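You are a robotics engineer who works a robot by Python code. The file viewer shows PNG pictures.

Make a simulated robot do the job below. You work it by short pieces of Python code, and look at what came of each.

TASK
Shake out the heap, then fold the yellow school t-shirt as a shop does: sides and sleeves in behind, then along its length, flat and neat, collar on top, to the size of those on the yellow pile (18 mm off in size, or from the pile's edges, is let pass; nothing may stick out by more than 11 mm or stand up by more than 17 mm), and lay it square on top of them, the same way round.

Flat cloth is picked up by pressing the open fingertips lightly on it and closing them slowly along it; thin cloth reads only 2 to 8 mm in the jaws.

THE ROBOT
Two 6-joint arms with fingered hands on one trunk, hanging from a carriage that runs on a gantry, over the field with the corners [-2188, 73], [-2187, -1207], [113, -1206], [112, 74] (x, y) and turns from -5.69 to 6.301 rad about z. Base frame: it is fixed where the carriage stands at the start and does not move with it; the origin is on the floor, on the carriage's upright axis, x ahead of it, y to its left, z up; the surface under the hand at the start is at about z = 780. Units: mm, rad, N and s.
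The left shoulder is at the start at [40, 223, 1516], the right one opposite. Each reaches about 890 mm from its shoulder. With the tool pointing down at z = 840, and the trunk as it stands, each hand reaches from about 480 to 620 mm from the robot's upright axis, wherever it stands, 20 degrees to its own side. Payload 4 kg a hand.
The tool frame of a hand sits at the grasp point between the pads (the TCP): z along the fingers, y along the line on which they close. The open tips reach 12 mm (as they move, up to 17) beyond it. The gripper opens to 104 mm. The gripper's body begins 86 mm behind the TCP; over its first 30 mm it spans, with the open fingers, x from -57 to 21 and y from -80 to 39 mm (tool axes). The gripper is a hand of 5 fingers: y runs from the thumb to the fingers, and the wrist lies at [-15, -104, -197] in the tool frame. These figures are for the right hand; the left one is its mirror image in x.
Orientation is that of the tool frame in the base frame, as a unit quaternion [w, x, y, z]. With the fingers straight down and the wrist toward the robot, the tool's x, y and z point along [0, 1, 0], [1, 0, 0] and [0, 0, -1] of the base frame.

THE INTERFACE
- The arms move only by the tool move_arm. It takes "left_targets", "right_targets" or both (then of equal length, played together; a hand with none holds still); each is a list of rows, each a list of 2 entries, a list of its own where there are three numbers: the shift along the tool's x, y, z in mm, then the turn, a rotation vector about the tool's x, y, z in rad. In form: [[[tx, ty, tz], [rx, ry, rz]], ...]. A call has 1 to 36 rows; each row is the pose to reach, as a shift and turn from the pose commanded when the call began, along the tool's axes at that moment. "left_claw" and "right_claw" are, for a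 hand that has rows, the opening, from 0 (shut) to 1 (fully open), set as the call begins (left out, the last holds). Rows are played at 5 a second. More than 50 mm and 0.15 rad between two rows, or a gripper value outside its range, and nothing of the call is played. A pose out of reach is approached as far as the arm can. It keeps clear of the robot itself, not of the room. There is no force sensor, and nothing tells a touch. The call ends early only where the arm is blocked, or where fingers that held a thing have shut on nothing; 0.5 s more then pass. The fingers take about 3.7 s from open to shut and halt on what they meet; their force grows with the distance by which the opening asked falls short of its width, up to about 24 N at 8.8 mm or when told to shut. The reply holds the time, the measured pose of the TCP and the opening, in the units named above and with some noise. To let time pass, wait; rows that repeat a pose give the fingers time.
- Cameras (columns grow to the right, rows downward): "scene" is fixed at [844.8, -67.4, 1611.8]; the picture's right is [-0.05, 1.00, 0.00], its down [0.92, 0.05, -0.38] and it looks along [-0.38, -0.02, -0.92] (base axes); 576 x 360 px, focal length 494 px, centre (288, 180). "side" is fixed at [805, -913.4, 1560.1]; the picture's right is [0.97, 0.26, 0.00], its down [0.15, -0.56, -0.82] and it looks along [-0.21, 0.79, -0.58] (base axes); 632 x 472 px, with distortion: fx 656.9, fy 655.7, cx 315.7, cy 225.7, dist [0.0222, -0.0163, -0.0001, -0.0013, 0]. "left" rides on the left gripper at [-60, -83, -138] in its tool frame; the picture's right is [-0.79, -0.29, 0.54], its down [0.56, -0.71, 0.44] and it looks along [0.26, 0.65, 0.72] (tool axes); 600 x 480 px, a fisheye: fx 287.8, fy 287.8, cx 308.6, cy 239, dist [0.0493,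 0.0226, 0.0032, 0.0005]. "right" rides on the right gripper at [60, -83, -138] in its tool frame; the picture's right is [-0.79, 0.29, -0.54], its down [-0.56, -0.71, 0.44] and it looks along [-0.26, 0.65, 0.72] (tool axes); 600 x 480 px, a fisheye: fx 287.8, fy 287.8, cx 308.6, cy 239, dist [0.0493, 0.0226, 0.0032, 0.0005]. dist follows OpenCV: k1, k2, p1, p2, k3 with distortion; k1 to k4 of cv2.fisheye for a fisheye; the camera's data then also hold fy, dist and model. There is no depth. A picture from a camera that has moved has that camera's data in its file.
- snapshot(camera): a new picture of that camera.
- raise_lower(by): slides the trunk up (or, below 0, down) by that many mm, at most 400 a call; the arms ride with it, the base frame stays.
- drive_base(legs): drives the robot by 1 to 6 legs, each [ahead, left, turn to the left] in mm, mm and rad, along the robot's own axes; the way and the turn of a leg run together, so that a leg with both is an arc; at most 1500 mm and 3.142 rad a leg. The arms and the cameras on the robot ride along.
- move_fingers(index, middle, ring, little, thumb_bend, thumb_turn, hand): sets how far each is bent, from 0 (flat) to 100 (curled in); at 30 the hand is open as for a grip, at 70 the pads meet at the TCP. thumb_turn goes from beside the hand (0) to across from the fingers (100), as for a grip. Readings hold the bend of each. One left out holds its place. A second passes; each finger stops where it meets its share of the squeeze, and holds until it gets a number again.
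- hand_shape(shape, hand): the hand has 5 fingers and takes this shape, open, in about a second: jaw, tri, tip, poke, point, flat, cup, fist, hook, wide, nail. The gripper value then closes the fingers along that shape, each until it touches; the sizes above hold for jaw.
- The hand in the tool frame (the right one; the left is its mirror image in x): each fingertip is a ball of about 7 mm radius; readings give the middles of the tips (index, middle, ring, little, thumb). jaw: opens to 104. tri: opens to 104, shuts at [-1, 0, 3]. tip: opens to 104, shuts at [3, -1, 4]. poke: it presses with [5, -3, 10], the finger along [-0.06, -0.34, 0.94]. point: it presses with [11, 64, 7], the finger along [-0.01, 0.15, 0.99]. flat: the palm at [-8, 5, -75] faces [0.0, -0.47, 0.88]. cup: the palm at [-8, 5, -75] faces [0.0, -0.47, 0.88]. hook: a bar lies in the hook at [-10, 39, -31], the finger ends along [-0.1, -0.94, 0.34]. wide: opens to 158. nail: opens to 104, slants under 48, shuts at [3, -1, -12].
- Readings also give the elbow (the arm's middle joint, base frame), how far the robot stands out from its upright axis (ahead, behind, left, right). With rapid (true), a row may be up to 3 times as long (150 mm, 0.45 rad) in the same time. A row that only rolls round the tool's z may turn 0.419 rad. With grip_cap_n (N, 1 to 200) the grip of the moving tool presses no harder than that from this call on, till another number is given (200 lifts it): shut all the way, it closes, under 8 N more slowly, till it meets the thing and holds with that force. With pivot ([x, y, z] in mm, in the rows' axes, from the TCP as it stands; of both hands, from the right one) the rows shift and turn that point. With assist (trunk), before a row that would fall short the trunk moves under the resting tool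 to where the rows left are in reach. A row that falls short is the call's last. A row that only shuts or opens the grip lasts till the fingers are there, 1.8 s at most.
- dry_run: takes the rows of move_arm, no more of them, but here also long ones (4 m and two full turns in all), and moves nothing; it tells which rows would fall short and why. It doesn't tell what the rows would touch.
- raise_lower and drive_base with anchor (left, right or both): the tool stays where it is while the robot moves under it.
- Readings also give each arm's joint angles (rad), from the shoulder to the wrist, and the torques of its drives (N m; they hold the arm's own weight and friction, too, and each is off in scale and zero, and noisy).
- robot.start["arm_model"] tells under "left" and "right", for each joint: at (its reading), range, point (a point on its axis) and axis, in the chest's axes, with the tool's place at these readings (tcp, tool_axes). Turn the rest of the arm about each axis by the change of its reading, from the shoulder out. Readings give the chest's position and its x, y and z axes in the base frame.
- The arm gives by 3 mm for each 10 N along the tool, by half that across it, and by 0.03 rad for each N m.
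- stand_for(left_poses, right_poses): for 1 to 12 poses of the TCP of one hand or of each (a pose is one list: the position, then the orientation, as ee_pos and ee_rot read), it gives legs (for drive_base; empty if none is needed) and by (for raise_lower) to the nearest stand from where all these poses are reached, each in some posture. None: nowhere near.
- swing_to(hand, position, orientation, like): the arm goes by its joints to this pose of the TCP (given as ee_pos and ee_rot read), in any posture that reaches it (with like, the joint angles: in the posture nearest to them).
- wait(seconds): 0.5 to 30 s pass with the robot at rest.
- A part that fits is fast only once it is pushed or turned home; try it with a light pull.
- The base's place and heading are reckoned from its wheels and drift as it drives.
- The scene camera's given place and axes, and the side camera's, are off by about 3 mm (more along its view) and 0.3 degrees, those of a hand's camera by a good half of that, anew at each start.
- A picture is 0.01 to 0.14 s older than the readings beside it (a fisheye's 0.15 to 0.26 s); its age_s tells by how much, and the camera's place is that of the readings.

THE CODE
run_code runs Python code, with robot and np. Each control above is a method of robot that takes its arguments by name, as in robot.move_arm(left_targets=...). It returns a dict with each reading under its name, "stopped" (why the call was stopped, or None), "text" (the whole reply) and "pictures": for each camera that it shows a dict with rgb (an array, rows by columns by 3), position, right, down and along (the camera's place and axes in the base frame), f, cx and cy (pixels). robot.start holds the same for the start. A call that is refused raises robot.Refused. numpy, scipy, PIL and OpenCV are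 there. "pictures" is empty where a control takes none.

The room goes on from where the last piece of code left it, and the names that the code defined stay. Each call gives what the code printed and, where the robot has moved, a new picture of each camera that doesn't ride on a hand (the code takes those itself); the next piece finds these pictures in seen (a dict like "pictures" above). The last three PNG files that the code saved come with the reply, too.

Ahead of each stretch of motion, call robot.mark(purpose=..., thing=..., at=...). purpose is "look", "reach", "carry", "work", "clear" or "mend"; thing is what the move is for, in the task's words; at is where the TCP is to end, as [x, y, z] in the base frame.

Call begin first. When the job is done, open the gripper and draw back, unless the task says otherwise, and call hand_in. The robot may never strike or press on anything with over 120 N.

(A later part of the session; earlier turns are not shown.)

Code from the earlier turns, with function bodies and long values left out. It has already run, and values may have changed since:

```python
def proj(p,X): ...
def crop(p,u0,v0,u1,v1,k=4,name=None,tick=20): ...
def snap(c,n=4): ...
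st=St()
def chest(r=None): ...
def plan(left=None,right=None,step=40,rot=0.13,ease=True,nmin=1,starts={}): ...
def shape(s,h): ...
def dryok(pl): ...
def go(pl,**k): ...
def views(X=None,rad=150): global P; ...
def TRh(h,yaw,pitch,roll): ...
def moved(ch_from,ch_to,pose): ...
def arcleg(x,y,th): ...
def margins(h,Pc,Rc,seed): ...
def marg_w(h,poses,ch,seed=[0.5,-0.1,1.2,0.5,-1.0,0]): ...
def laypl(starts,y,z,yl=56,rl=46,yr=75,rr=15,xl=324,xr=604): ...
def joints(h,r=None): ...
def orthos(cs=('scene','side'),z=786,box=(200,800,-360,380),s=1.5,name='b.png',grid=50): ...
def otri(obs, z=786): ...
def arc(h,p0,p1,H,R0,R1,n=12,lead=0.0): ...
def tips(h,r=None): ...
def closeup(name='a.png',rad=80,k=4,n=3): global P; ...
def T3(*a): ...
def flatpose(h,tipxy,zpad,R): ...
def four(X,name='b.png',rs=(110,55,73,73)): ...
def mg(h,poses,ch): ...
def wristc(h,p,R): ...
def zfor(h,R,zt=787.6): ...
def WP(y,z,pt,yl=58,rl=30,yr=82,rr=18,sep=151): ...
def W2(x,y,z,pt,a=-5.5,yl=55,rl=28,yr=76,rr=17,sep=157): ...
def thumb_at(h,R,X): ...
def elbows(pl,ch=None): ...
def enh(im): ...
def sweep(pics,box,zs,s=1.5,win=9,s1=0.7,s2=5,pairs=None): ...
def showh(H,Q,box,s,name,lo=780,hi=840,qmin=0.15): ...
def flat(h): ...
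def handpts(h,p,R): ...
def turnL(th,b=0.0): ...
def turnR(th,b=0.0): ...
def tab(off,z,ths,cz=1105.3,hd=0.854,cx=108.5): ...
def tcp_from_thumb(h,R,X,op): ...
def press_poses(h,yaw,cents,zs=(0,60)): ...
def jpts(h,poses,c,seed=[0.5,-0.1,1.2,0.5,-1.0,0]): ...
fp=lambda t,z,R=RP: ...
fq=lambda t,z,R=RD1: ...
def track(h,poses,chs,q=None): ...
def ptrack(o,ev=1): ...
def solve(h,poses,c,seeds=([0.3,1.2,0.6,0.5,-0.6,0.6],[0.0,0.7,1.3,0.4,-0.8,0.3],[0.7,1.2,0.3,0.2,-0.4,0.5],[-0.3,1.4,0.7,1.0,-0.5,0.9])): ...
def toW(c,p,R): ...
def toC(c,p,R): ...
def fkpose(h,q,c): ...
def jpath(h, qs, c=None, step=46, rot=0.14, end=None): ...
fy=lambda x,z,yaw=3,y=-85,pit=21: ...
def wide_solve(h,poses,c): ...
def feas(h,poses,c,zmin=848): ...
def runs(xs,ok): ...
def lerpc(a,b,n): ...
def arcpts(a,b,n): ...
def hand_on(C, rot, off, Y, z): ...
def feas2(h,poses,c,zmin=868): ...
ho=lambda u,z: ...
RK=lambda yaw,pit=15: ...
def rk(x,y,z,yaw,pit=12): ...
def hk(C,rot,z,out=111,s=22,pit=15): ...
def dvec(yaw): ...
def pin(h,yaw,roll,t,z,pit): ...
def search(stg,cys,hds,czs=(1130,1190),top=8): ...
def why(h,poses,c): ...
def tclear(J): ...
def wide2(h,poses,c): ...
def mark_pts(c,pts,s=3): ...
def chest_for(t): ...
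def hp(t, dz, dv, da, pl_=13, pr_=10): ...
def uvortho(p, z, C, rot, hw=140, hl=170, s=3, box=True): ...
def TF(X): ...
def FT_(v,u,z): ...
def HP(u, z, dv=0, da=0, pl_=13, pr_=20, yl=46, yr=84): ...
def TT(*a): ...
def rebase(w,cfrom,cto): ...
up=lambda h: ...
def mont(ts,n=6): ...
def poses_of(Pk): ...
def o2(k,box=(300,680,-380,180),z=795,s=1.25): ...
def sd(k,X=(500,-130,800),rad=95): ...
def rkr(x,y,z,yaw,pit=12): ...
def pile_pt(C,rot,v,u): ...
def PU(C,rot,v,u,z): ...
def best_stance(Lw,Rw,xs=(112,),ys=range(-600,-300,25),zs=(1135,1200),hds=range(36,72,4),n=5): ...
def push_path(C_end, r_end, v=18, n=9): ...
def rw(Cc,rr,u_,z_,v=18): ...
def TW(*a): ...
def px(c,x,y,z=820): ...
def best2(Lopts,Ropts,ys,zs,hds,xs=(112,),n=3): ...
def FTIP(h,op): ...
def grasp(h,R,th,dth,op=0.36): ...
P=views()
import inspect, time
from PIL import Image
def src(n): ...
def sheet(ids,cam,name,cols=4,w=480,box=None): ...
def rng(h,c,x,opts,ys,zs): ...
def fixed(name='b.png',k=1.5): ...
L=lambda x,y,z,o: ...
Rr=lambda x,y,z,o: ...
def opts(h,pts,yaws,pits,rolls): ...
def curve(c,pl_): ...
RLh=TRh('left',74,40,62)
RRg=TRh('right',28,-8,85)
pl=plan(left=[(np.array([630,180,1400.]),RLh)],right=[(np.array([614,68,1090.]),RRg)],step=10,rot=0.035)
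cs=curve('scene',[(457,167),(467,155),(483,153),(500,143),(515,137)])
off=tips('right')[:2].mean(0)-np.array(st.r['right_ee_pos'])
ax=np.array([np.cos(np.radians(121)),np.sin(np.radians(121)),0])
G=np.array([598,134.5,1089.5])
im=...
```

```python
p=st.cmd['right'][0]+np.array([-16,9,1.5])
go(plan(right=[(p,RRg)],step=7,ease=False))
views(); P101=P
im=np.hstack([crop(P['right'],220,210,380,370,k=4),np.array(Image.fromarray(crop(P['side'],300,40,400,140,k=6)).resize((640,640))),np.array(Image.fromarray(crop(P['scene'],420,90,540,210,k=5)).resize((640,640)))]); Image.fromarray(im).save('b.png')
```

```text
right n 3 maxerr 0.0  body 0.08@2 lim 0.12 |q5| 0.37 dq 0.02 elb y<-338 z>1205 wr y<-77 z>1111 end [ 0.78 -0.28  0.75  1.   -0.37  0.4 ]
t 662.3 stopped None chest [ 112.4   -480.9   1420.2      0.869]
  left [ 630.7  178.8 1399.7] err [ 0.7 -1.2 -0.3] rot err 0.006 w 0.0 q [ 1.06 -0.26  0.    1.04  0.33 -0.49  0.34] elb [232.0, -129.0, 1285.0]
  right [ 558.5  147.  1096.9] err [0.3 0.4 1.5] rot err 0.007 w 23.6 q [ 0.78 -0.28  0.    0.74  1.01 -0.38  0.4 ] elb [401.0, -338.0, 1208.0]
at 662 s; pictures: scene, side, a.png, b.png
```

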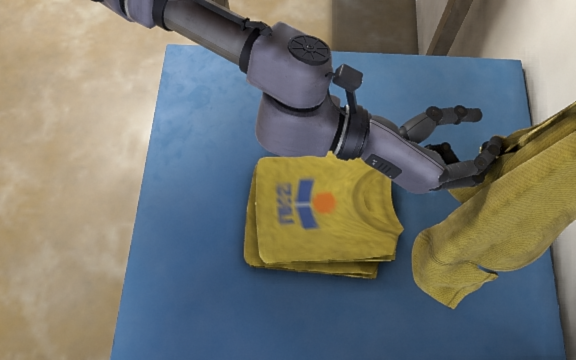

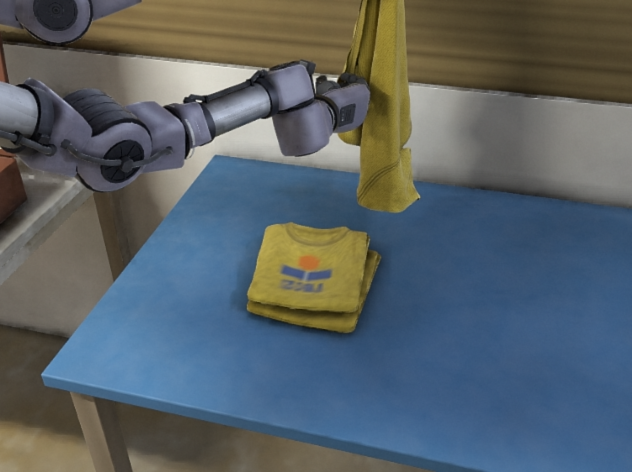

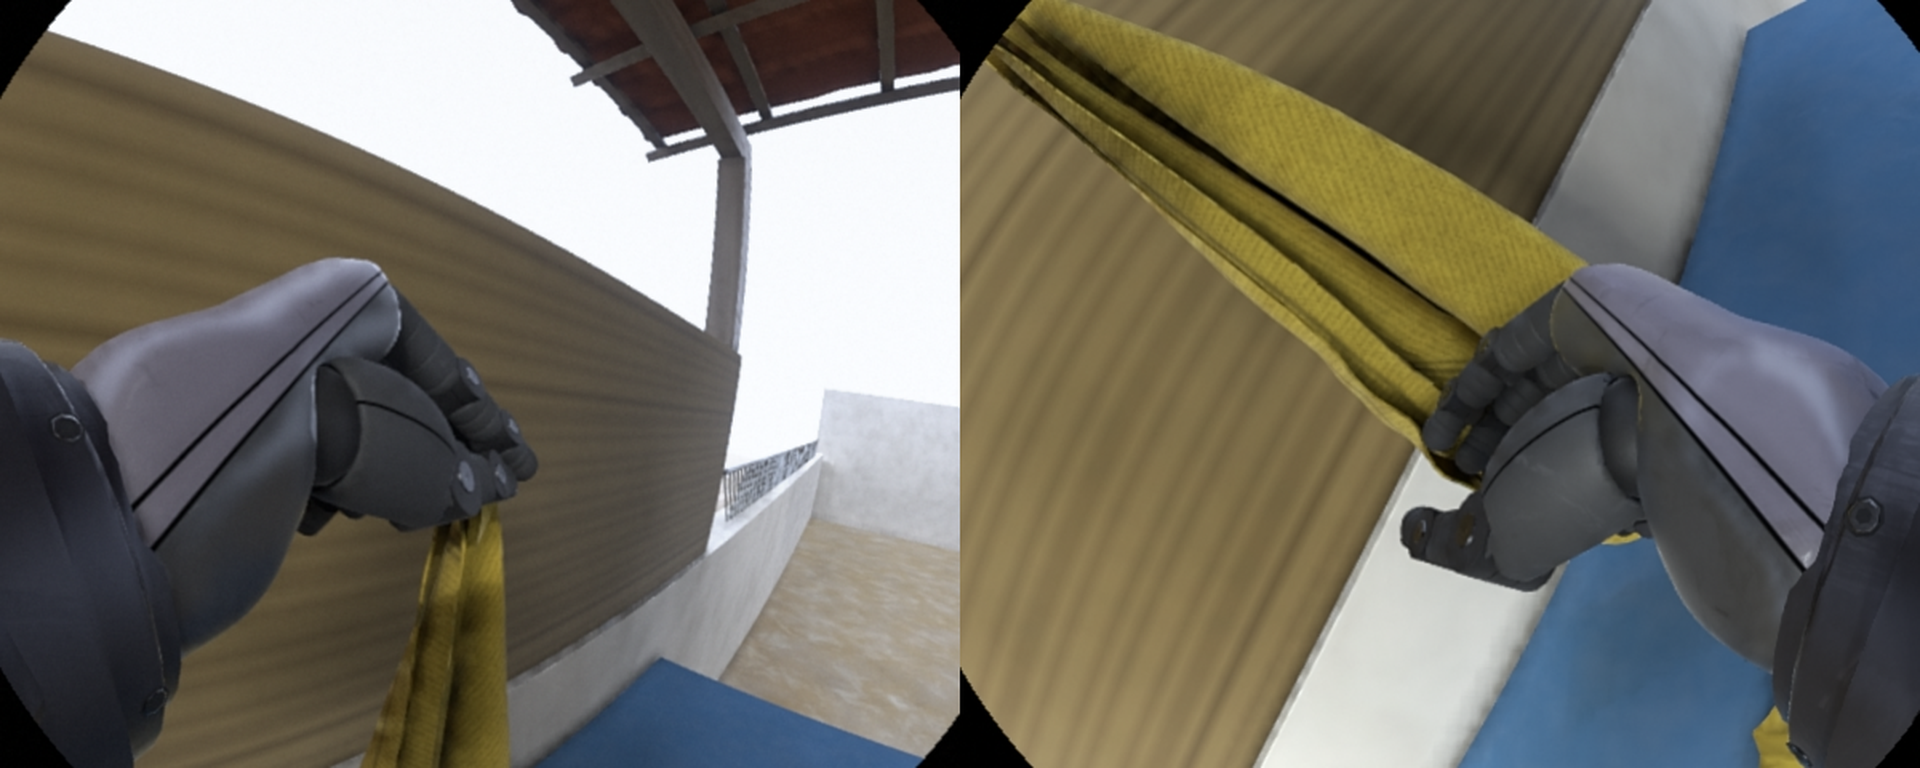

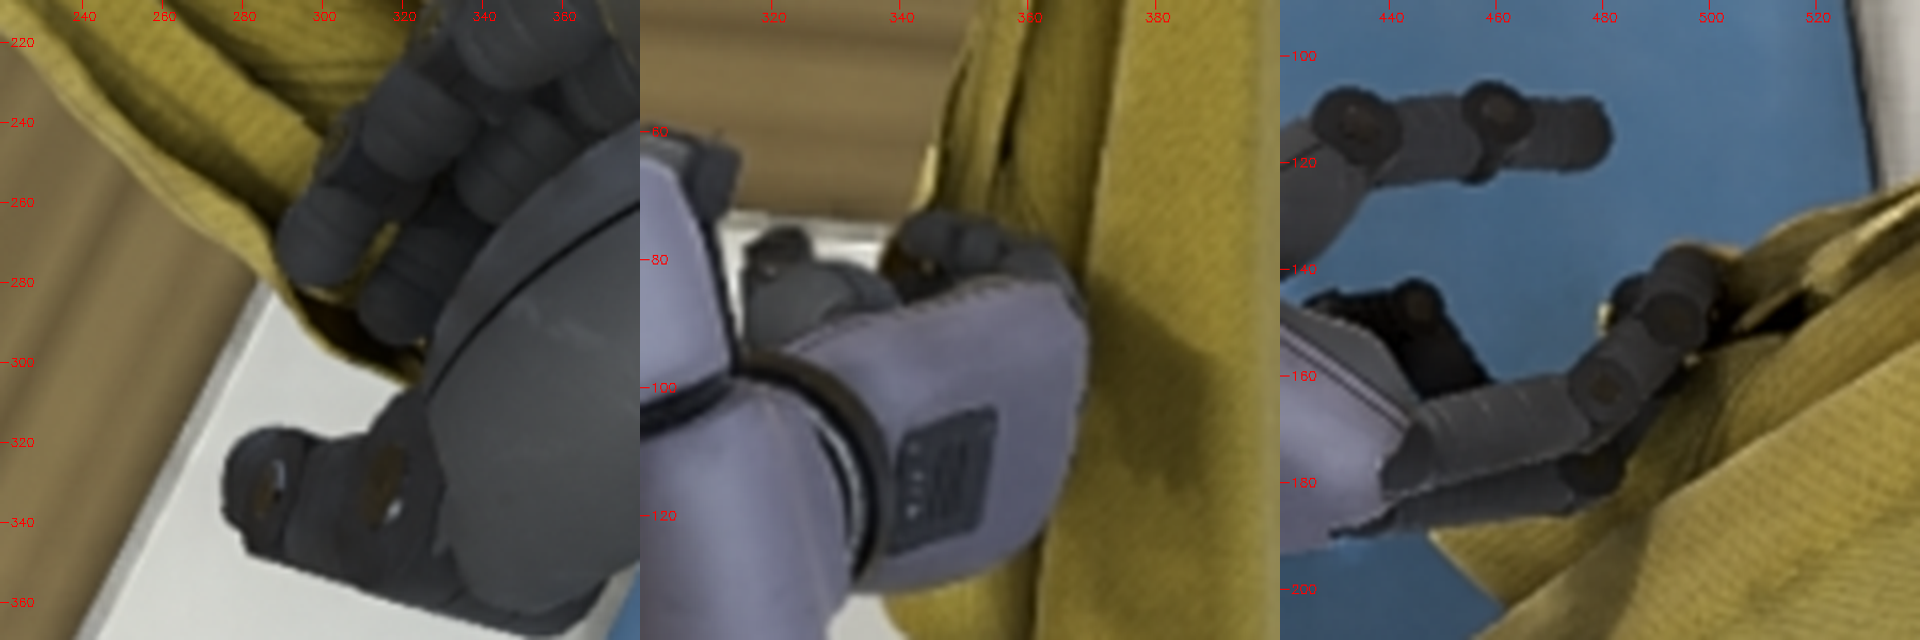

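```python
robot.mark(purpose='mend',thing='yellow school t-shirt',at=[578,80,1085])
go(plan(right=[(np.array([578,80,1085.]),RRg)],step=20))
shape('tip','right')
print(st.r['right_fingertips'],st.r['right_bend'])
views(); P102=P
im=np.hstack([crop(P['right'],220,170,420,370,k=3),np.array(Image.fromarray(crop(P['side'],310,40,410,140,k=6))),np.array(Image.fromarray(crop(P['scene'],400,90,520,210,k=5)))]); Image.fromarray(im).save('b.png')
```

```text
right n 5 maxerr 0.0  body 0.05@2 lim 0.12 |q5| 0.39 dq 0.10 elb y<-345 z>1151 wr y<-85 z>1102 end [ 0.56 -0.23  1.11  0.86 -0.52  0.57]
t 663.8 stopped None chest [ 112.3   -481.1   1420.2      0.869]
  left [ 630.7  179.  1399.6] err [ 0.7 -1.  -0.4] rot err 0.006 w 0.0 q [ 1.07 -0.26  0.    1.04  0.34 -0.49  0.34] elb [232.0, -129.0, 1286.0]
  right [ 577.9   79.6 1085.9] err [-0.1 -0.4  0.9] rot err 0.005 w 23.6 q [ 0.56 -0.22  0.    1.12  0.86 -0.53  0.57] elb [381.0, -390.0, 1152.0]
right tip [32.0, 91.0, 95.0, 96.0, 35.0, 98.0] [[9.8, 54.0, 3.4], [-10.3, -3.9, -42.8], [-25.9, -6.9, -55.3], [-41.5, -10.4, -61.6], [0.1, -57.5, 1.6]] 95.8
[[9.8, 54.0, 3.4], [-10.3, -3.9, -42.8], [-25.9, -6.9, -55.3], [-41.5, -10.4, -61.6], [0.1, -57.5, 1.6]] [32.0, 91.0, 95.0, 96.0, 35.0, 98.0]
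at 665 s; pictures: scene, side, a.png, b.png
```

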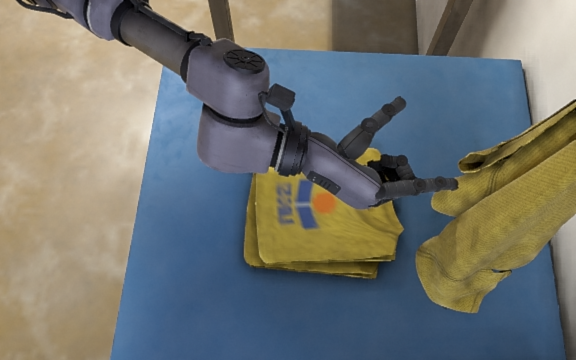

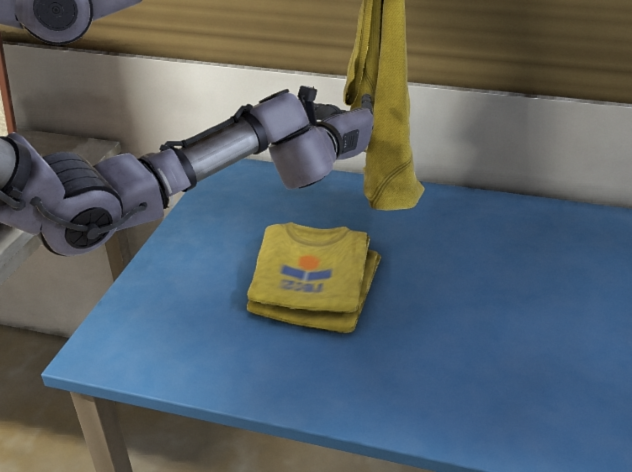

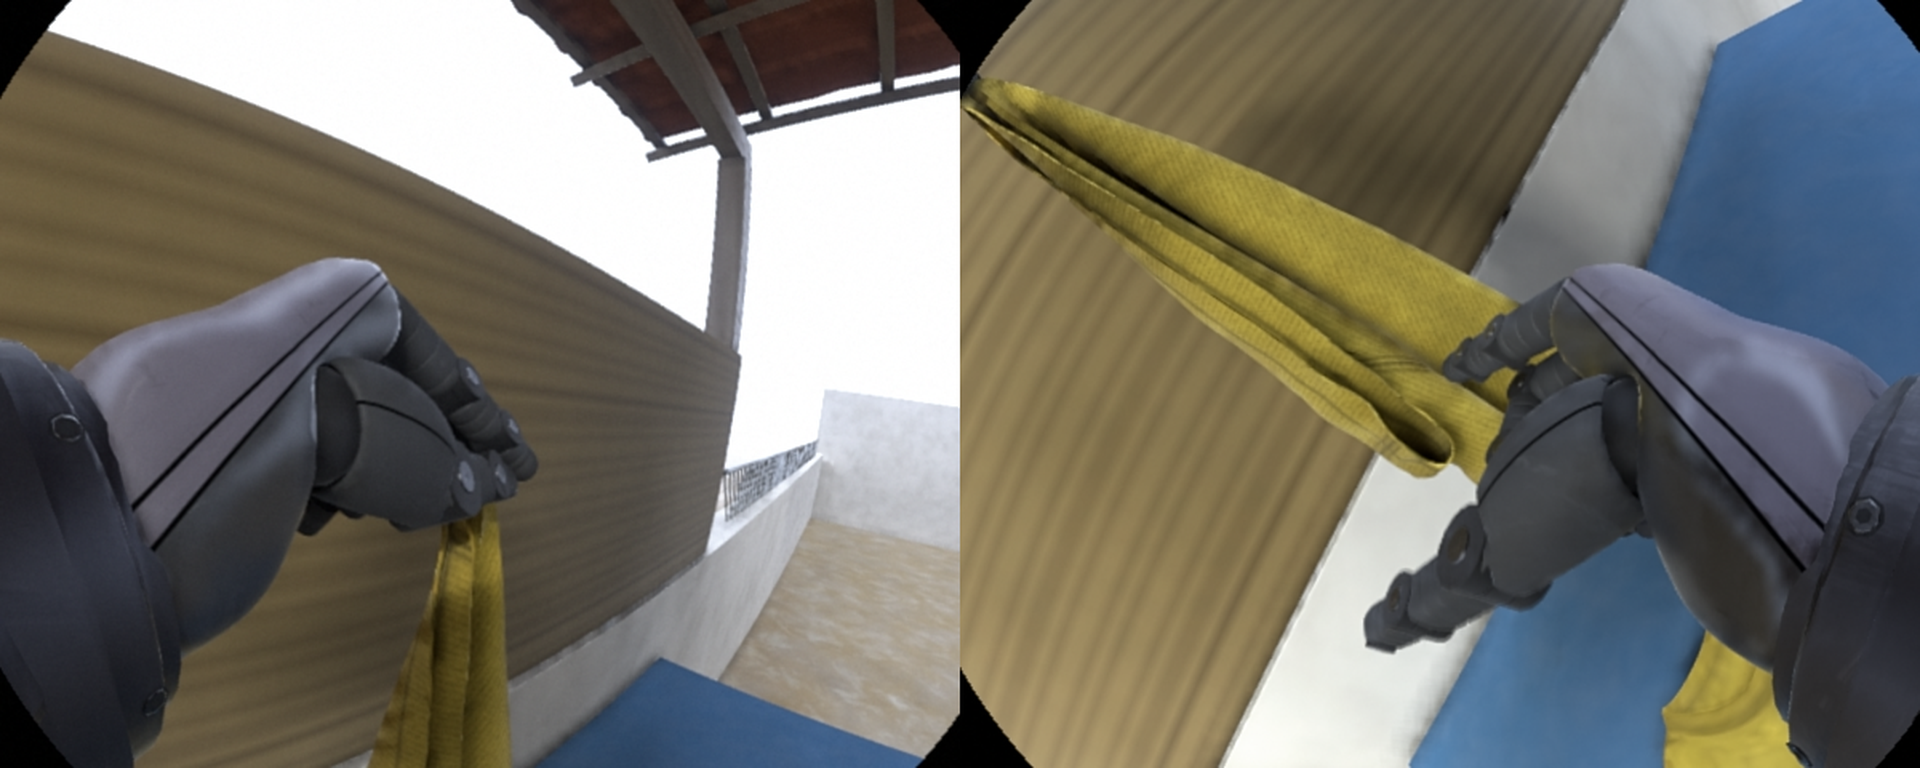

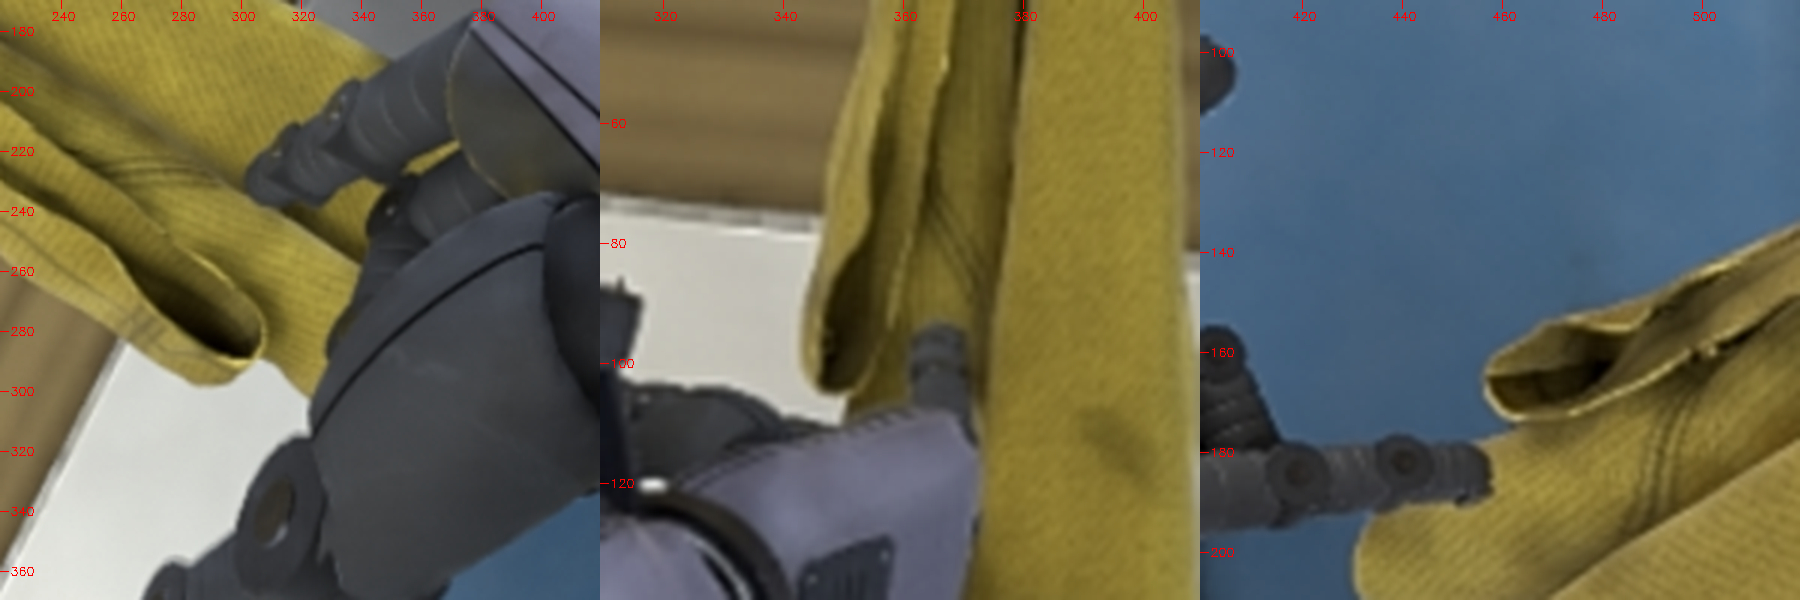

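```python
time.sleep(1.5); views(); P102=P
im=np.hstack([crop(P['right'],230,220,330,320,k=6),np.array(Image.fromarray(crop(P['side'],325,60,385,120,k=10))),np.array(Image.fromarray(crop(P['scene'],445,135,505,195,k=10)))]); Image.fromarray(im).save('b.png')
print(tips('right'))
```

```text
[[ 624.1  109.9 1087.8]
 [ 594.2   39.6 1080. ]
 [ 526.9   54.6 1094.3]]
at 666 s; pictures: a.png, b.png
```

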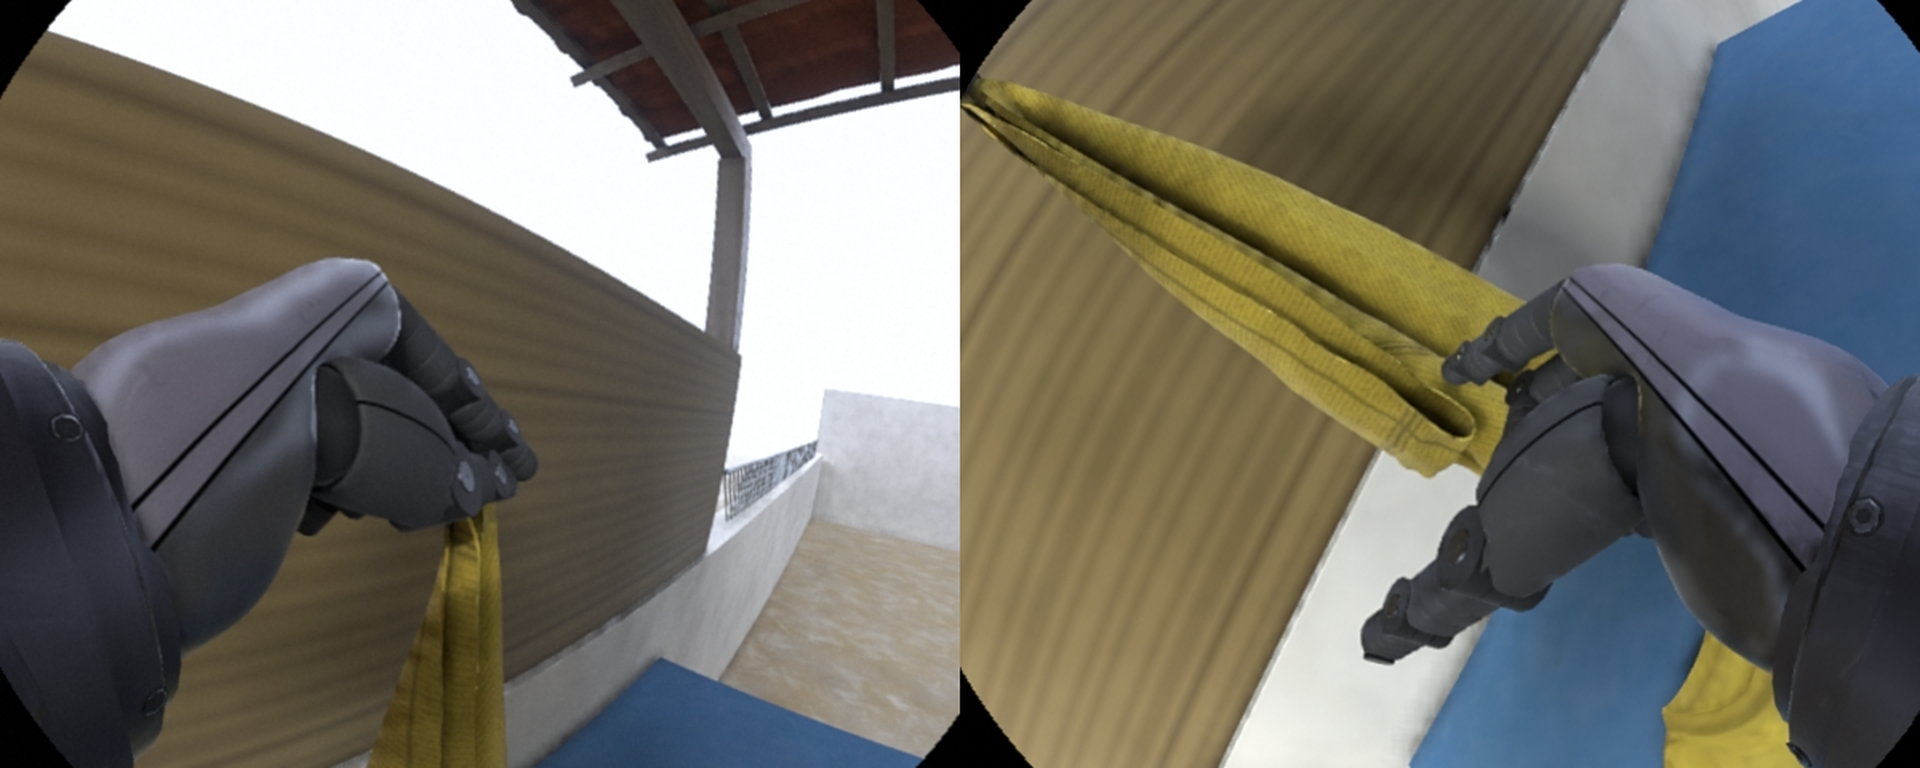

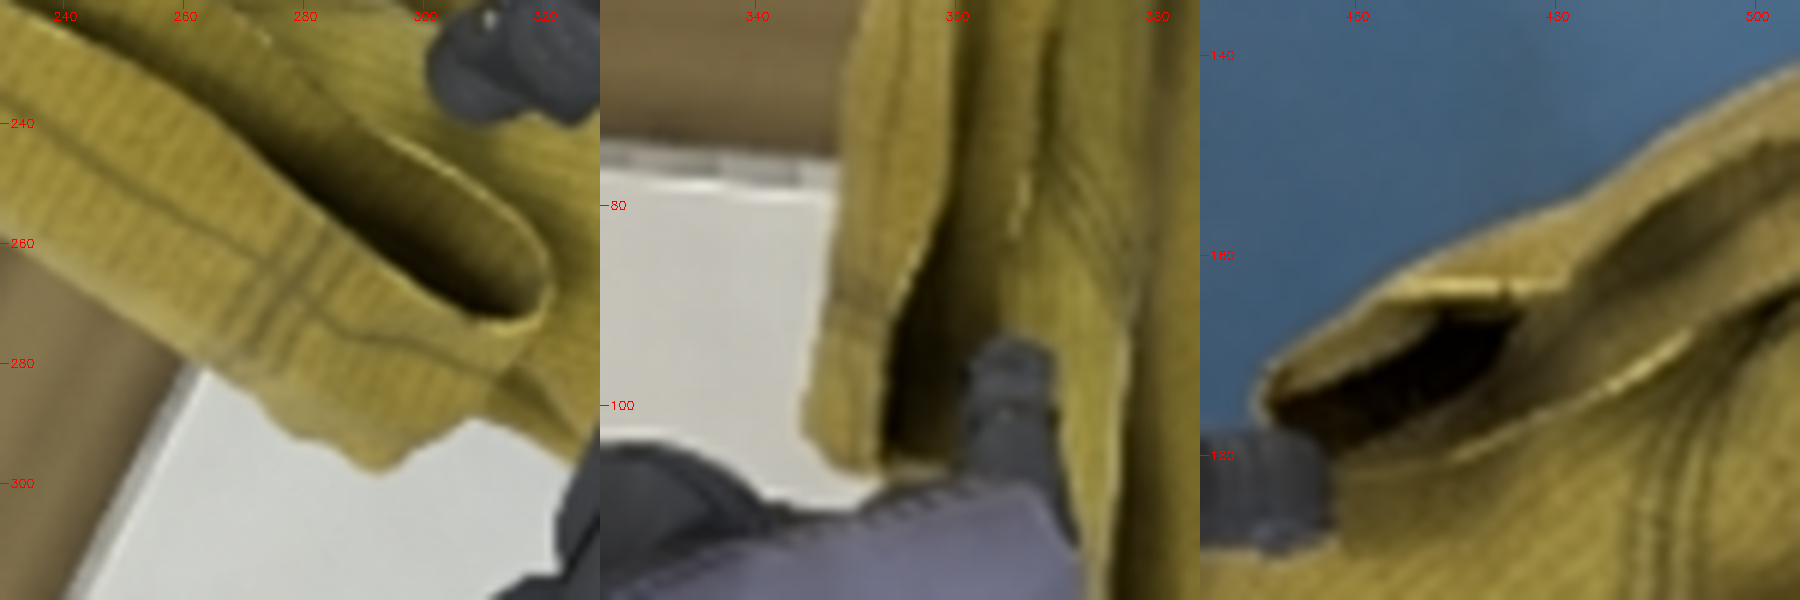

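```python
robot.wait(seconds=3)
A={c:snap(c,1) for c in ('right',)}
robot.wait(seconds=0.5)
views(); P102=P
im=np.hstack([crop(P['right'],230,220,330,320,k=6),np.array(Image.fromarray(crop(P['side'],325,60,385,120,k=10))),np.array(Image.fromarray(crop(P['scene'],445,135,505,195,k=10)))]); Image.fromarray(im).save('b.png')
crop(A['right'],230,220,330,320,k=6,name='a.png')
```

```text
at 669 s; pictures: scene, side, b.png, a.png
```

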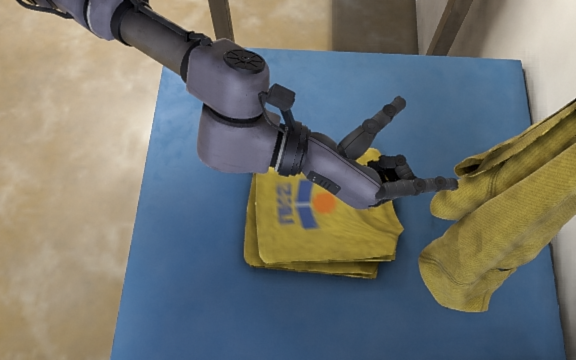

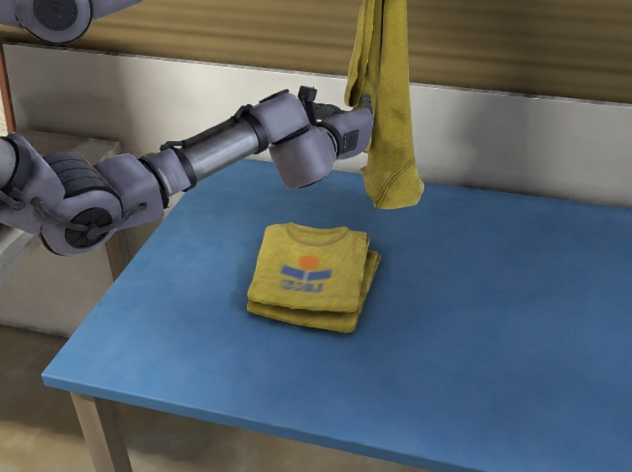

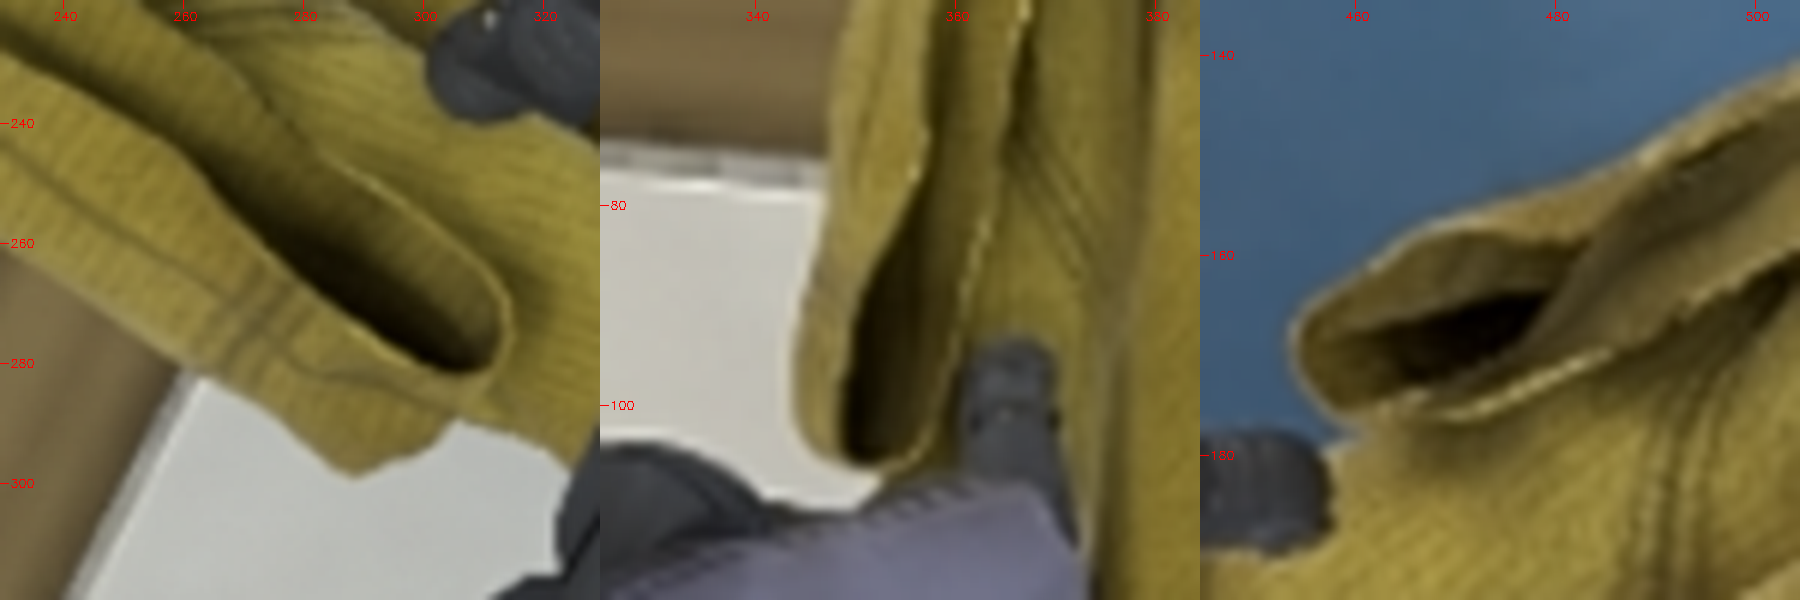

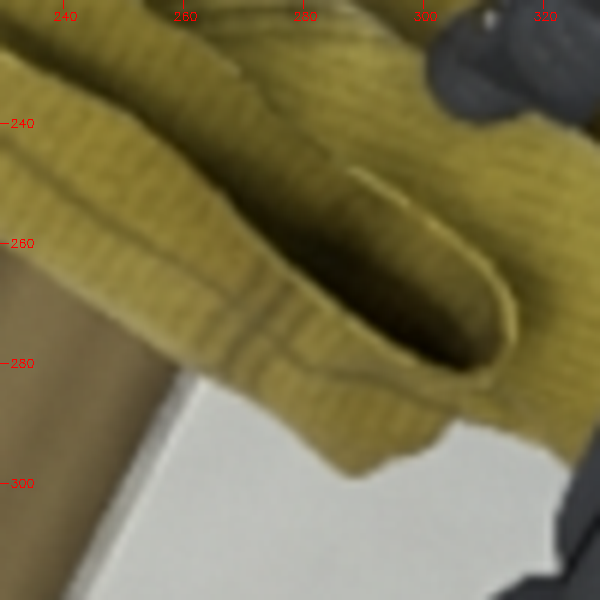

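```python
S,e=T3(('right',277,264),('side',351,87),('scene',470,157.5)); print('seam',S.round(),np.round(e,1))
cs=curve('scene',[(458,177),(470,176),(485,170),(500,162)])
for uv in [(308,262),(296,253),(284,246)]:
    e=[(T3(('right',*uv),('scene',*q))) for q in cs]; i=np.argmin([max(x[1]) for x in e]); print('inner',uv,e[i][0].round(),np.round(e[i][1],1),proj(P['side'],e[i][0]).round())
cs=curve('scene',[(453,169),(461,161),(470,157),(484,159)])
for uv in [(298,279),(286,271),(270,257)]:
    e=[(T3(('right',*uv),('scene',*q))) for q in cs]; i=np.argmin([max(x[1]) for x in e]); print('outer',uv,e[i][0].round(),np.round(e[i][1],1),proj(P['side'],e[i][0]).round())
print('bottom',TW(('side',352,106.5),('scene',454,171),('right',311,282)))
```

```text
seam [ 592.  130. 1095.] [4.2 4.7 0.8]
inner (308, 262) [ 605.  131. 1068.] [0.1 0.1] [358. 105.]
inner (296, 253) [ 607.  137. 1078.] [0.1 0.1] [360.  98.]
inner (284, 246) [ 608.  142. 1088.] [0. 0.] [361.  92.]
outer (298, 279) [ 589.  126. 1072.] [0.1 0.1] [348. 103.]
outer (286, 271) [ 590.  127. 1083.] [0. 0.] [349.  97.]
outer (270, 257) [ 594.  131. 1098.] [0. 0.] [352.  88.]
bottom (array([ 595.1,  122.1, 1064.8]), array([3.7, 2.2, 3.9]))
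at 669 s; pictures: none, as the robot has not moved
```

```python
ax=np.array([np.cos(np.radians(122)),np.sin(np.radians(122)),0]); G=np.array([599,134.5,1086.])
off=RRg@np.array([8,37,4.])
robot.mark(purpose='reach',thing='yellow school t-shirt',at=(G+ax*24-off).round().tolist())
print(feas2('right',[(G+ax*s-off,RRg) for s in (-25,0,25,40)],chest())[0])
go(plan(right=[(G-ax*28-off,RRg)],nmin=7),rc=0.6)
off=tips('right')[0]-np.array(st.r['right_ee_pos']); print(st.r['right_fingertips'][0],off)
err=np.array(st.r['right_ee_pos'])-st.cmd['right'][0]
go(plan(right=[(G+ax*24-off-err,RRg)],step=11))
views(); P103=P
print(tips('right'))
im=np.hstack([crop(P['right'],250,190,370,310,k=5),np.array(Image.fromarray(crop(P['side'],315,50,375,110,k=10))),np.array(Image.fromarray(crop(P['scene'],450,120,525,195,k=8)))]); Image.fromarray(im).save('b.png')
```

```text
[0.177 0.146 0.12  0.104]
right n 7 maxerr 0.0  body 0.05@0 lim 0.17 |q5| 0.50 dq 0.01 elb y<-382 z>1153 wr y<-134 z>1100 end [ 0.6  -0.22  1.04  0.9  -0.5   0.53]
t 671.1 stopped None chest [ 112.3   -481.    1420.2      0.869]
  left [ 630.8  179.  1399.7] err [ 0.8 -1.  -0.3] rot err 0.006 w 0.0 q [ 1.06 -0.26  0.    1.04  0.34 -0.49  0.34] elb [232.0, -129.0, 1284.9]
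  right [ 582.4   89.  1084.4] err [-0.3  0.1  0.8] rot err 0.005 w 63.1 q [ 0.6  -0.22  0.    1.04  0.91 -0.51  0.53] elb [390.0, -382.0, 1160.0]
[9.3, 37.0, 4.2] [31.  22.3  3.6]
right n 6 maxerr 0.0  body 0.06@3 lim 0.12 |q5| 0.39 dq 0.05 elb y<-350 z>1162 wr y<-91 z>1098 end [ 0.72 -0.28  0.82  0.99 -0.39  0.4 ]
t 672.7 stopped None chest [ 112.3   -480.9   1420.2      0.869]
  left [ 630.8  179.  1399.7] err [ 0.8 -1.  -0.3] rot err 0.006 w 0.0 q [ 1.06 -0.26  0.    1.04  0.34 -0.49  0.34] elb [232.0, -129.0, 1284.9]
  right [ 555.7  132.7 1082.9] err [0.1 0.2 1.3] rot err 0.008 w 63.5 q [ 0.72 -0.28  0.    0.82  1.   -0.4   0.4 ] elb [392.0, -350.0, 1191.0]
[[ 586.7  155.  1086.5]
 [ 574.2   88.6 1077.3]
 [ 520.3  117.3 1088. ]]
at 673 s; pictures: scene, side, a.png, b.png
```

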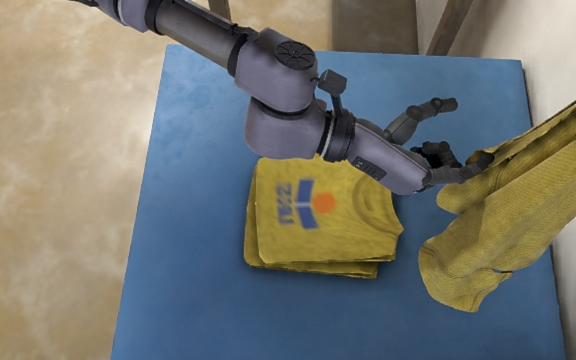

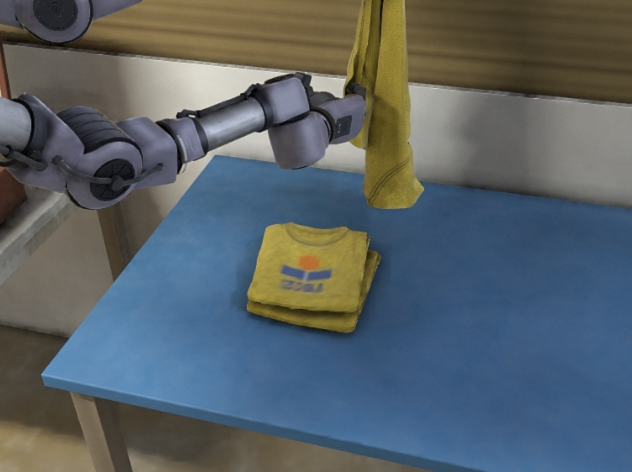

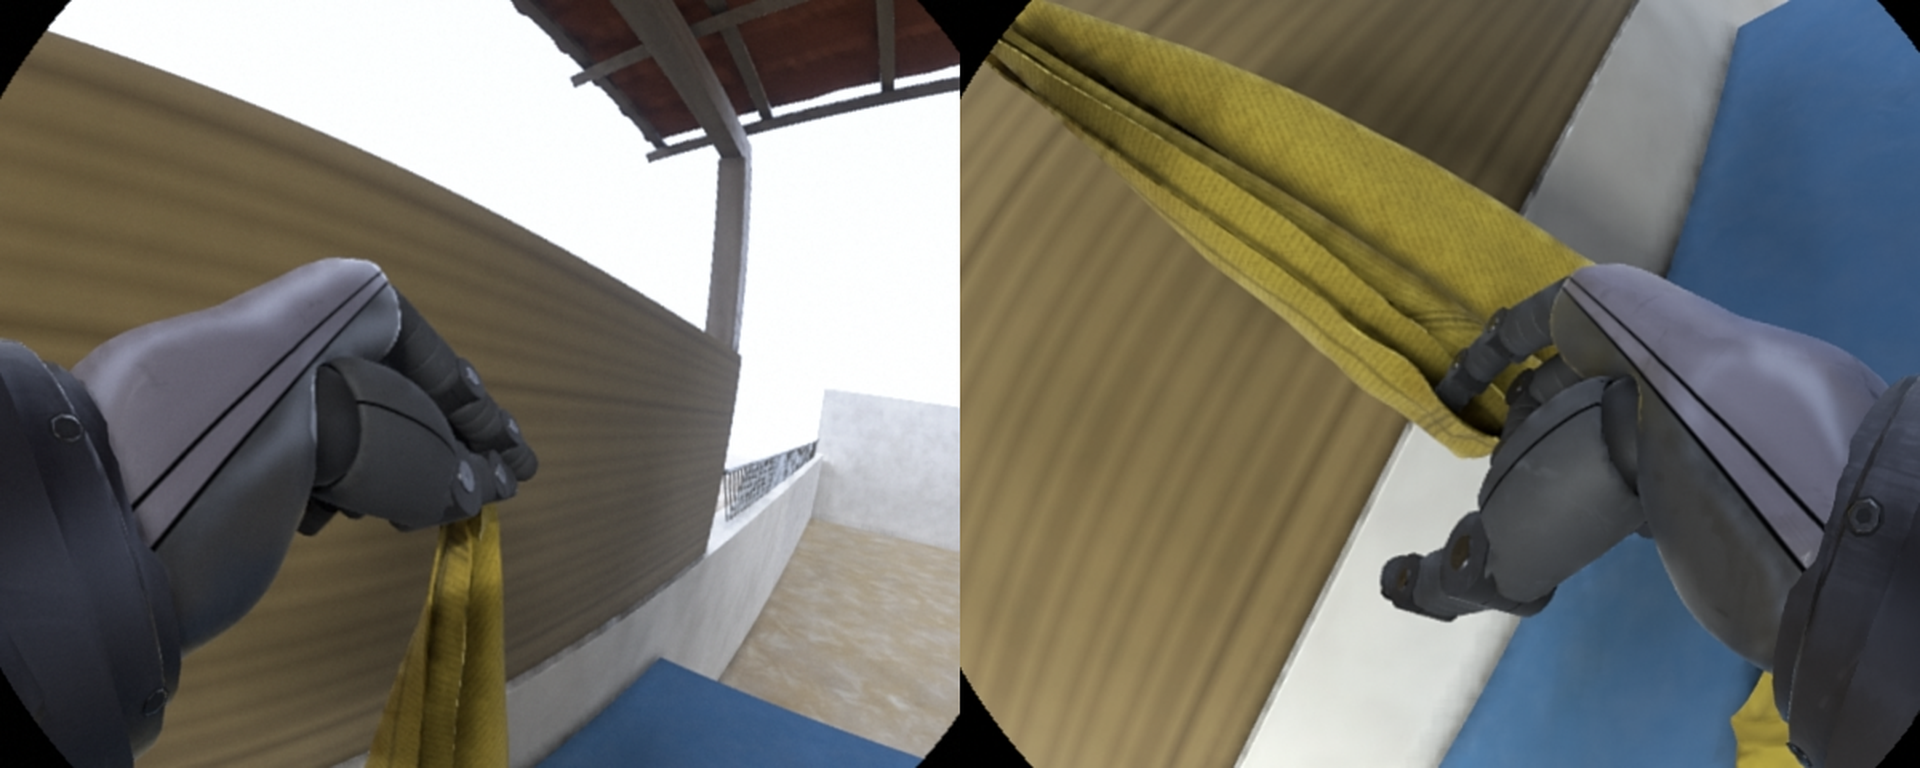

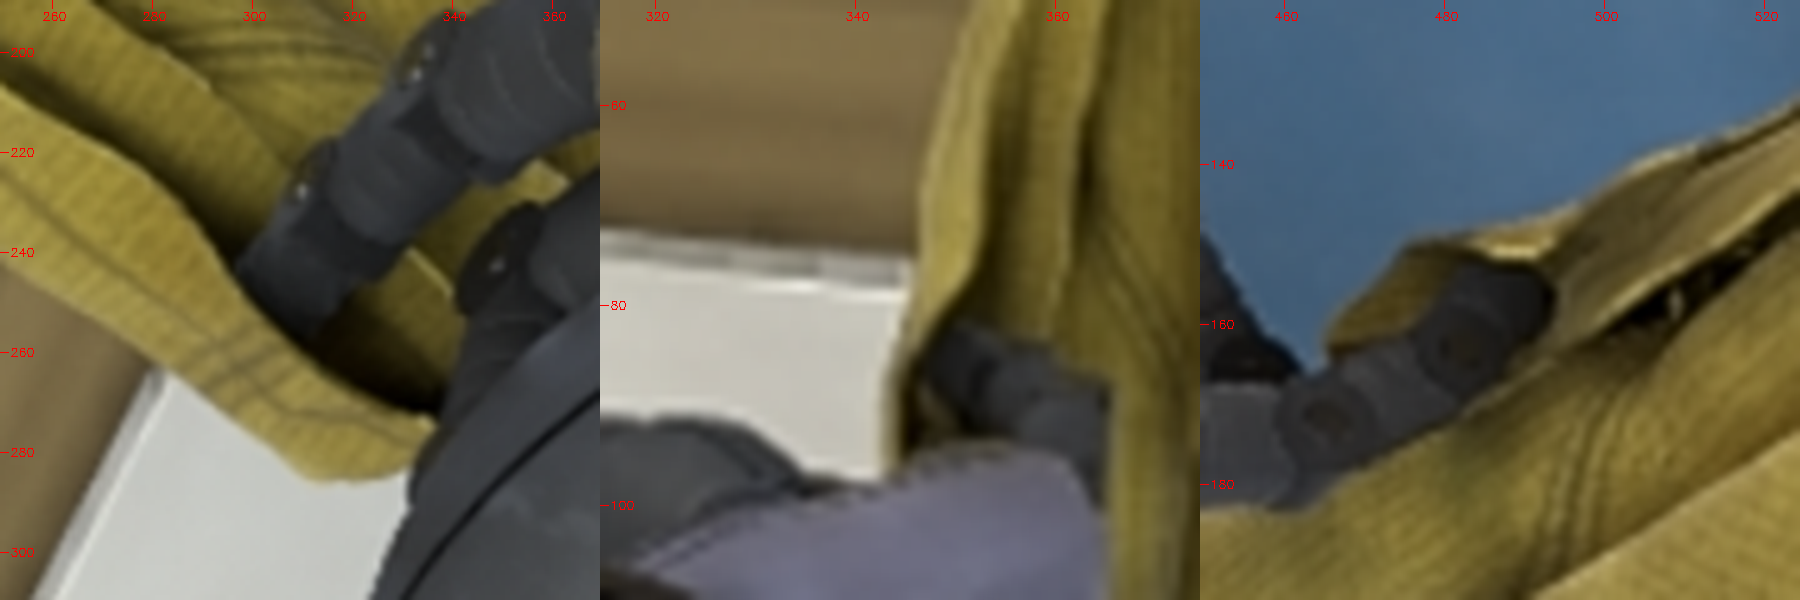

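```python
p0=st.cmd['right'][0]
p1=p0+ax*12+np.array([0,0,-1.])
go(plan(right=[(p1,RRg)],step=6,ease=False))
p2=p1+RRg[:,1]*27+ax*6
print(feas2('right',[(p2,RRg)],chest())[0])
go(plan(right=[(p2,RRg)],nmin=12,ease=False),rc=0.0)
print(st.r['right_fingertips'],st.r['right_bend'])
views(); P104=P
im=np.hstack([crop(P['right'],230,220,350,340,k=5),np.array(Image.fromarray(crop(P['side'],315,50,375,110,k=10))),np.array(Image.fromarray(crop(P['scene'],450,120,525,195,k=8)))]); Image.fromarray(im).save('b.png')
```

```text
right n 3 maxerr 0.0  body 0.06@0 lim 0.12 |q5| 0.36 dq 0.03 elb y<-342 z>1194 wr y<-80 z>1097 end [ 0.76 -0.28  0.75  1.05 -0.36  0.34]
t 674.8 stopped None chest [ 112.3   -481.    1420.2      0.869]
  left [ 630.8  178.9 1399.6] err [ 0.8 -1.1 -0.4] rot err 0.006 w 0.0 q [ 1.06 -0.26  0.    1.04  0.34 -0.49  0.34] elb [232.0, -129.0, 1284.9]
  right [ 548.9  143.  1082. ] err [-0.4  0.3  1.4] rot err 0.008 w 63.5 q [ 0.76 -0.28  0.    0.74  1.06 -0.37  0.34] elb [396.0, -342.0, 1201.0]
[-1.]
right n 12 maxerr 13.1 [8, 9, 10, 11] body 0.08@0 lim 0.12 |q5| 0.33 dq 0.13 elb y<-319 z>1204 wr y<-68 z>1095 end [ 1.02 -0.2   0.29  1.73 -0.33 -0.28]
DRY right row 10, 11, 12 (row 10: the arm is stretched; short by 5.0 mm and 0.0 rad; the last pose is in reach with the trunk moved by -150.0 mm; with assist the robot looks for a place from which the rows are in reach)
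Traceback (most recent call last):
  File "code372", line 6, in <module>
    go(plan(right=[(p2,RRg)],nmin=12,ease=False),rc=0.0)
    ~~^^^^^^^^^^^^^^^^^^^^^^^^^^^^^^^^^^^^^^^^^^^^^^^^^^
  File "code16", line 27, in go
    if not dryok(pl): raise Halt('dry run fails')
                      ^^^^^^^^^^^^^^^^^^^^^^^^^^^
Halt: dry run fails
at 675 s; pictures: scene, side
```

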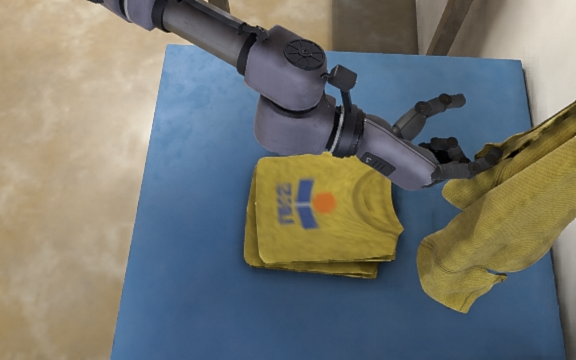

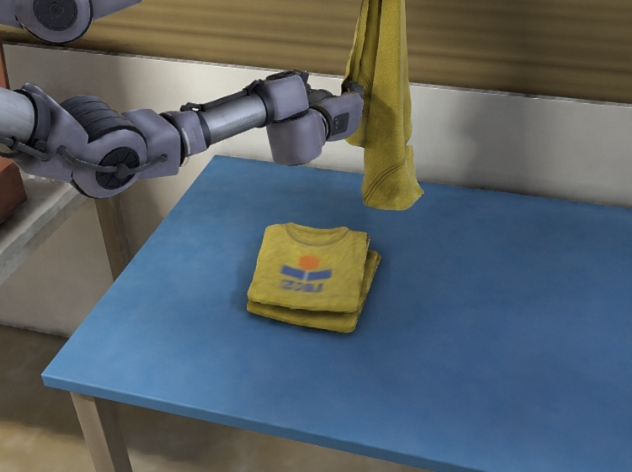

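```python
views(); P104=P
im=np.hstack([crop(P['right'],250,190,370,310,k=5),np.array(Image.fromarray(crop(P['side'],315,50,375,110,k=10))),np.array(Image.fromarray(crop(P['scene'],450,120,525,195,k=8)))]); Image.fromarray(im).save('b.png')
for o in [(28,-8,85),(28,-8,75),(28,-12,78),(24,-14,75)]:
    print(o,feas2('right',[(p1+RRg[:,1]*k+ax*3,TRh('right',*o)) for k in (0,10,15,20,27)],chest())[0].round(2))
print(feas2('left',[(st.cmd['left'][0]-RRg[:,1]*k*np.array([1,1,0])-ax*5,RLh) for k in (0,10,20,27)],chest())[0].round(2))
```

```text
(28, -8, 85) [ 0.1   0.09  0.09 -1.   -1.  ]
(28, -8, 75) [0.05 0.09 0.1  0.11 0.08]
(28, -12, 78) [0.07 0.09 0.11 0.12 0.02]
(24, -14, 75) [-0.06  0.05  0.06  0.07  0.08]
[0.14 0.13 0.13 0.13]
at 676 s; pictures: a.png, b.png
```

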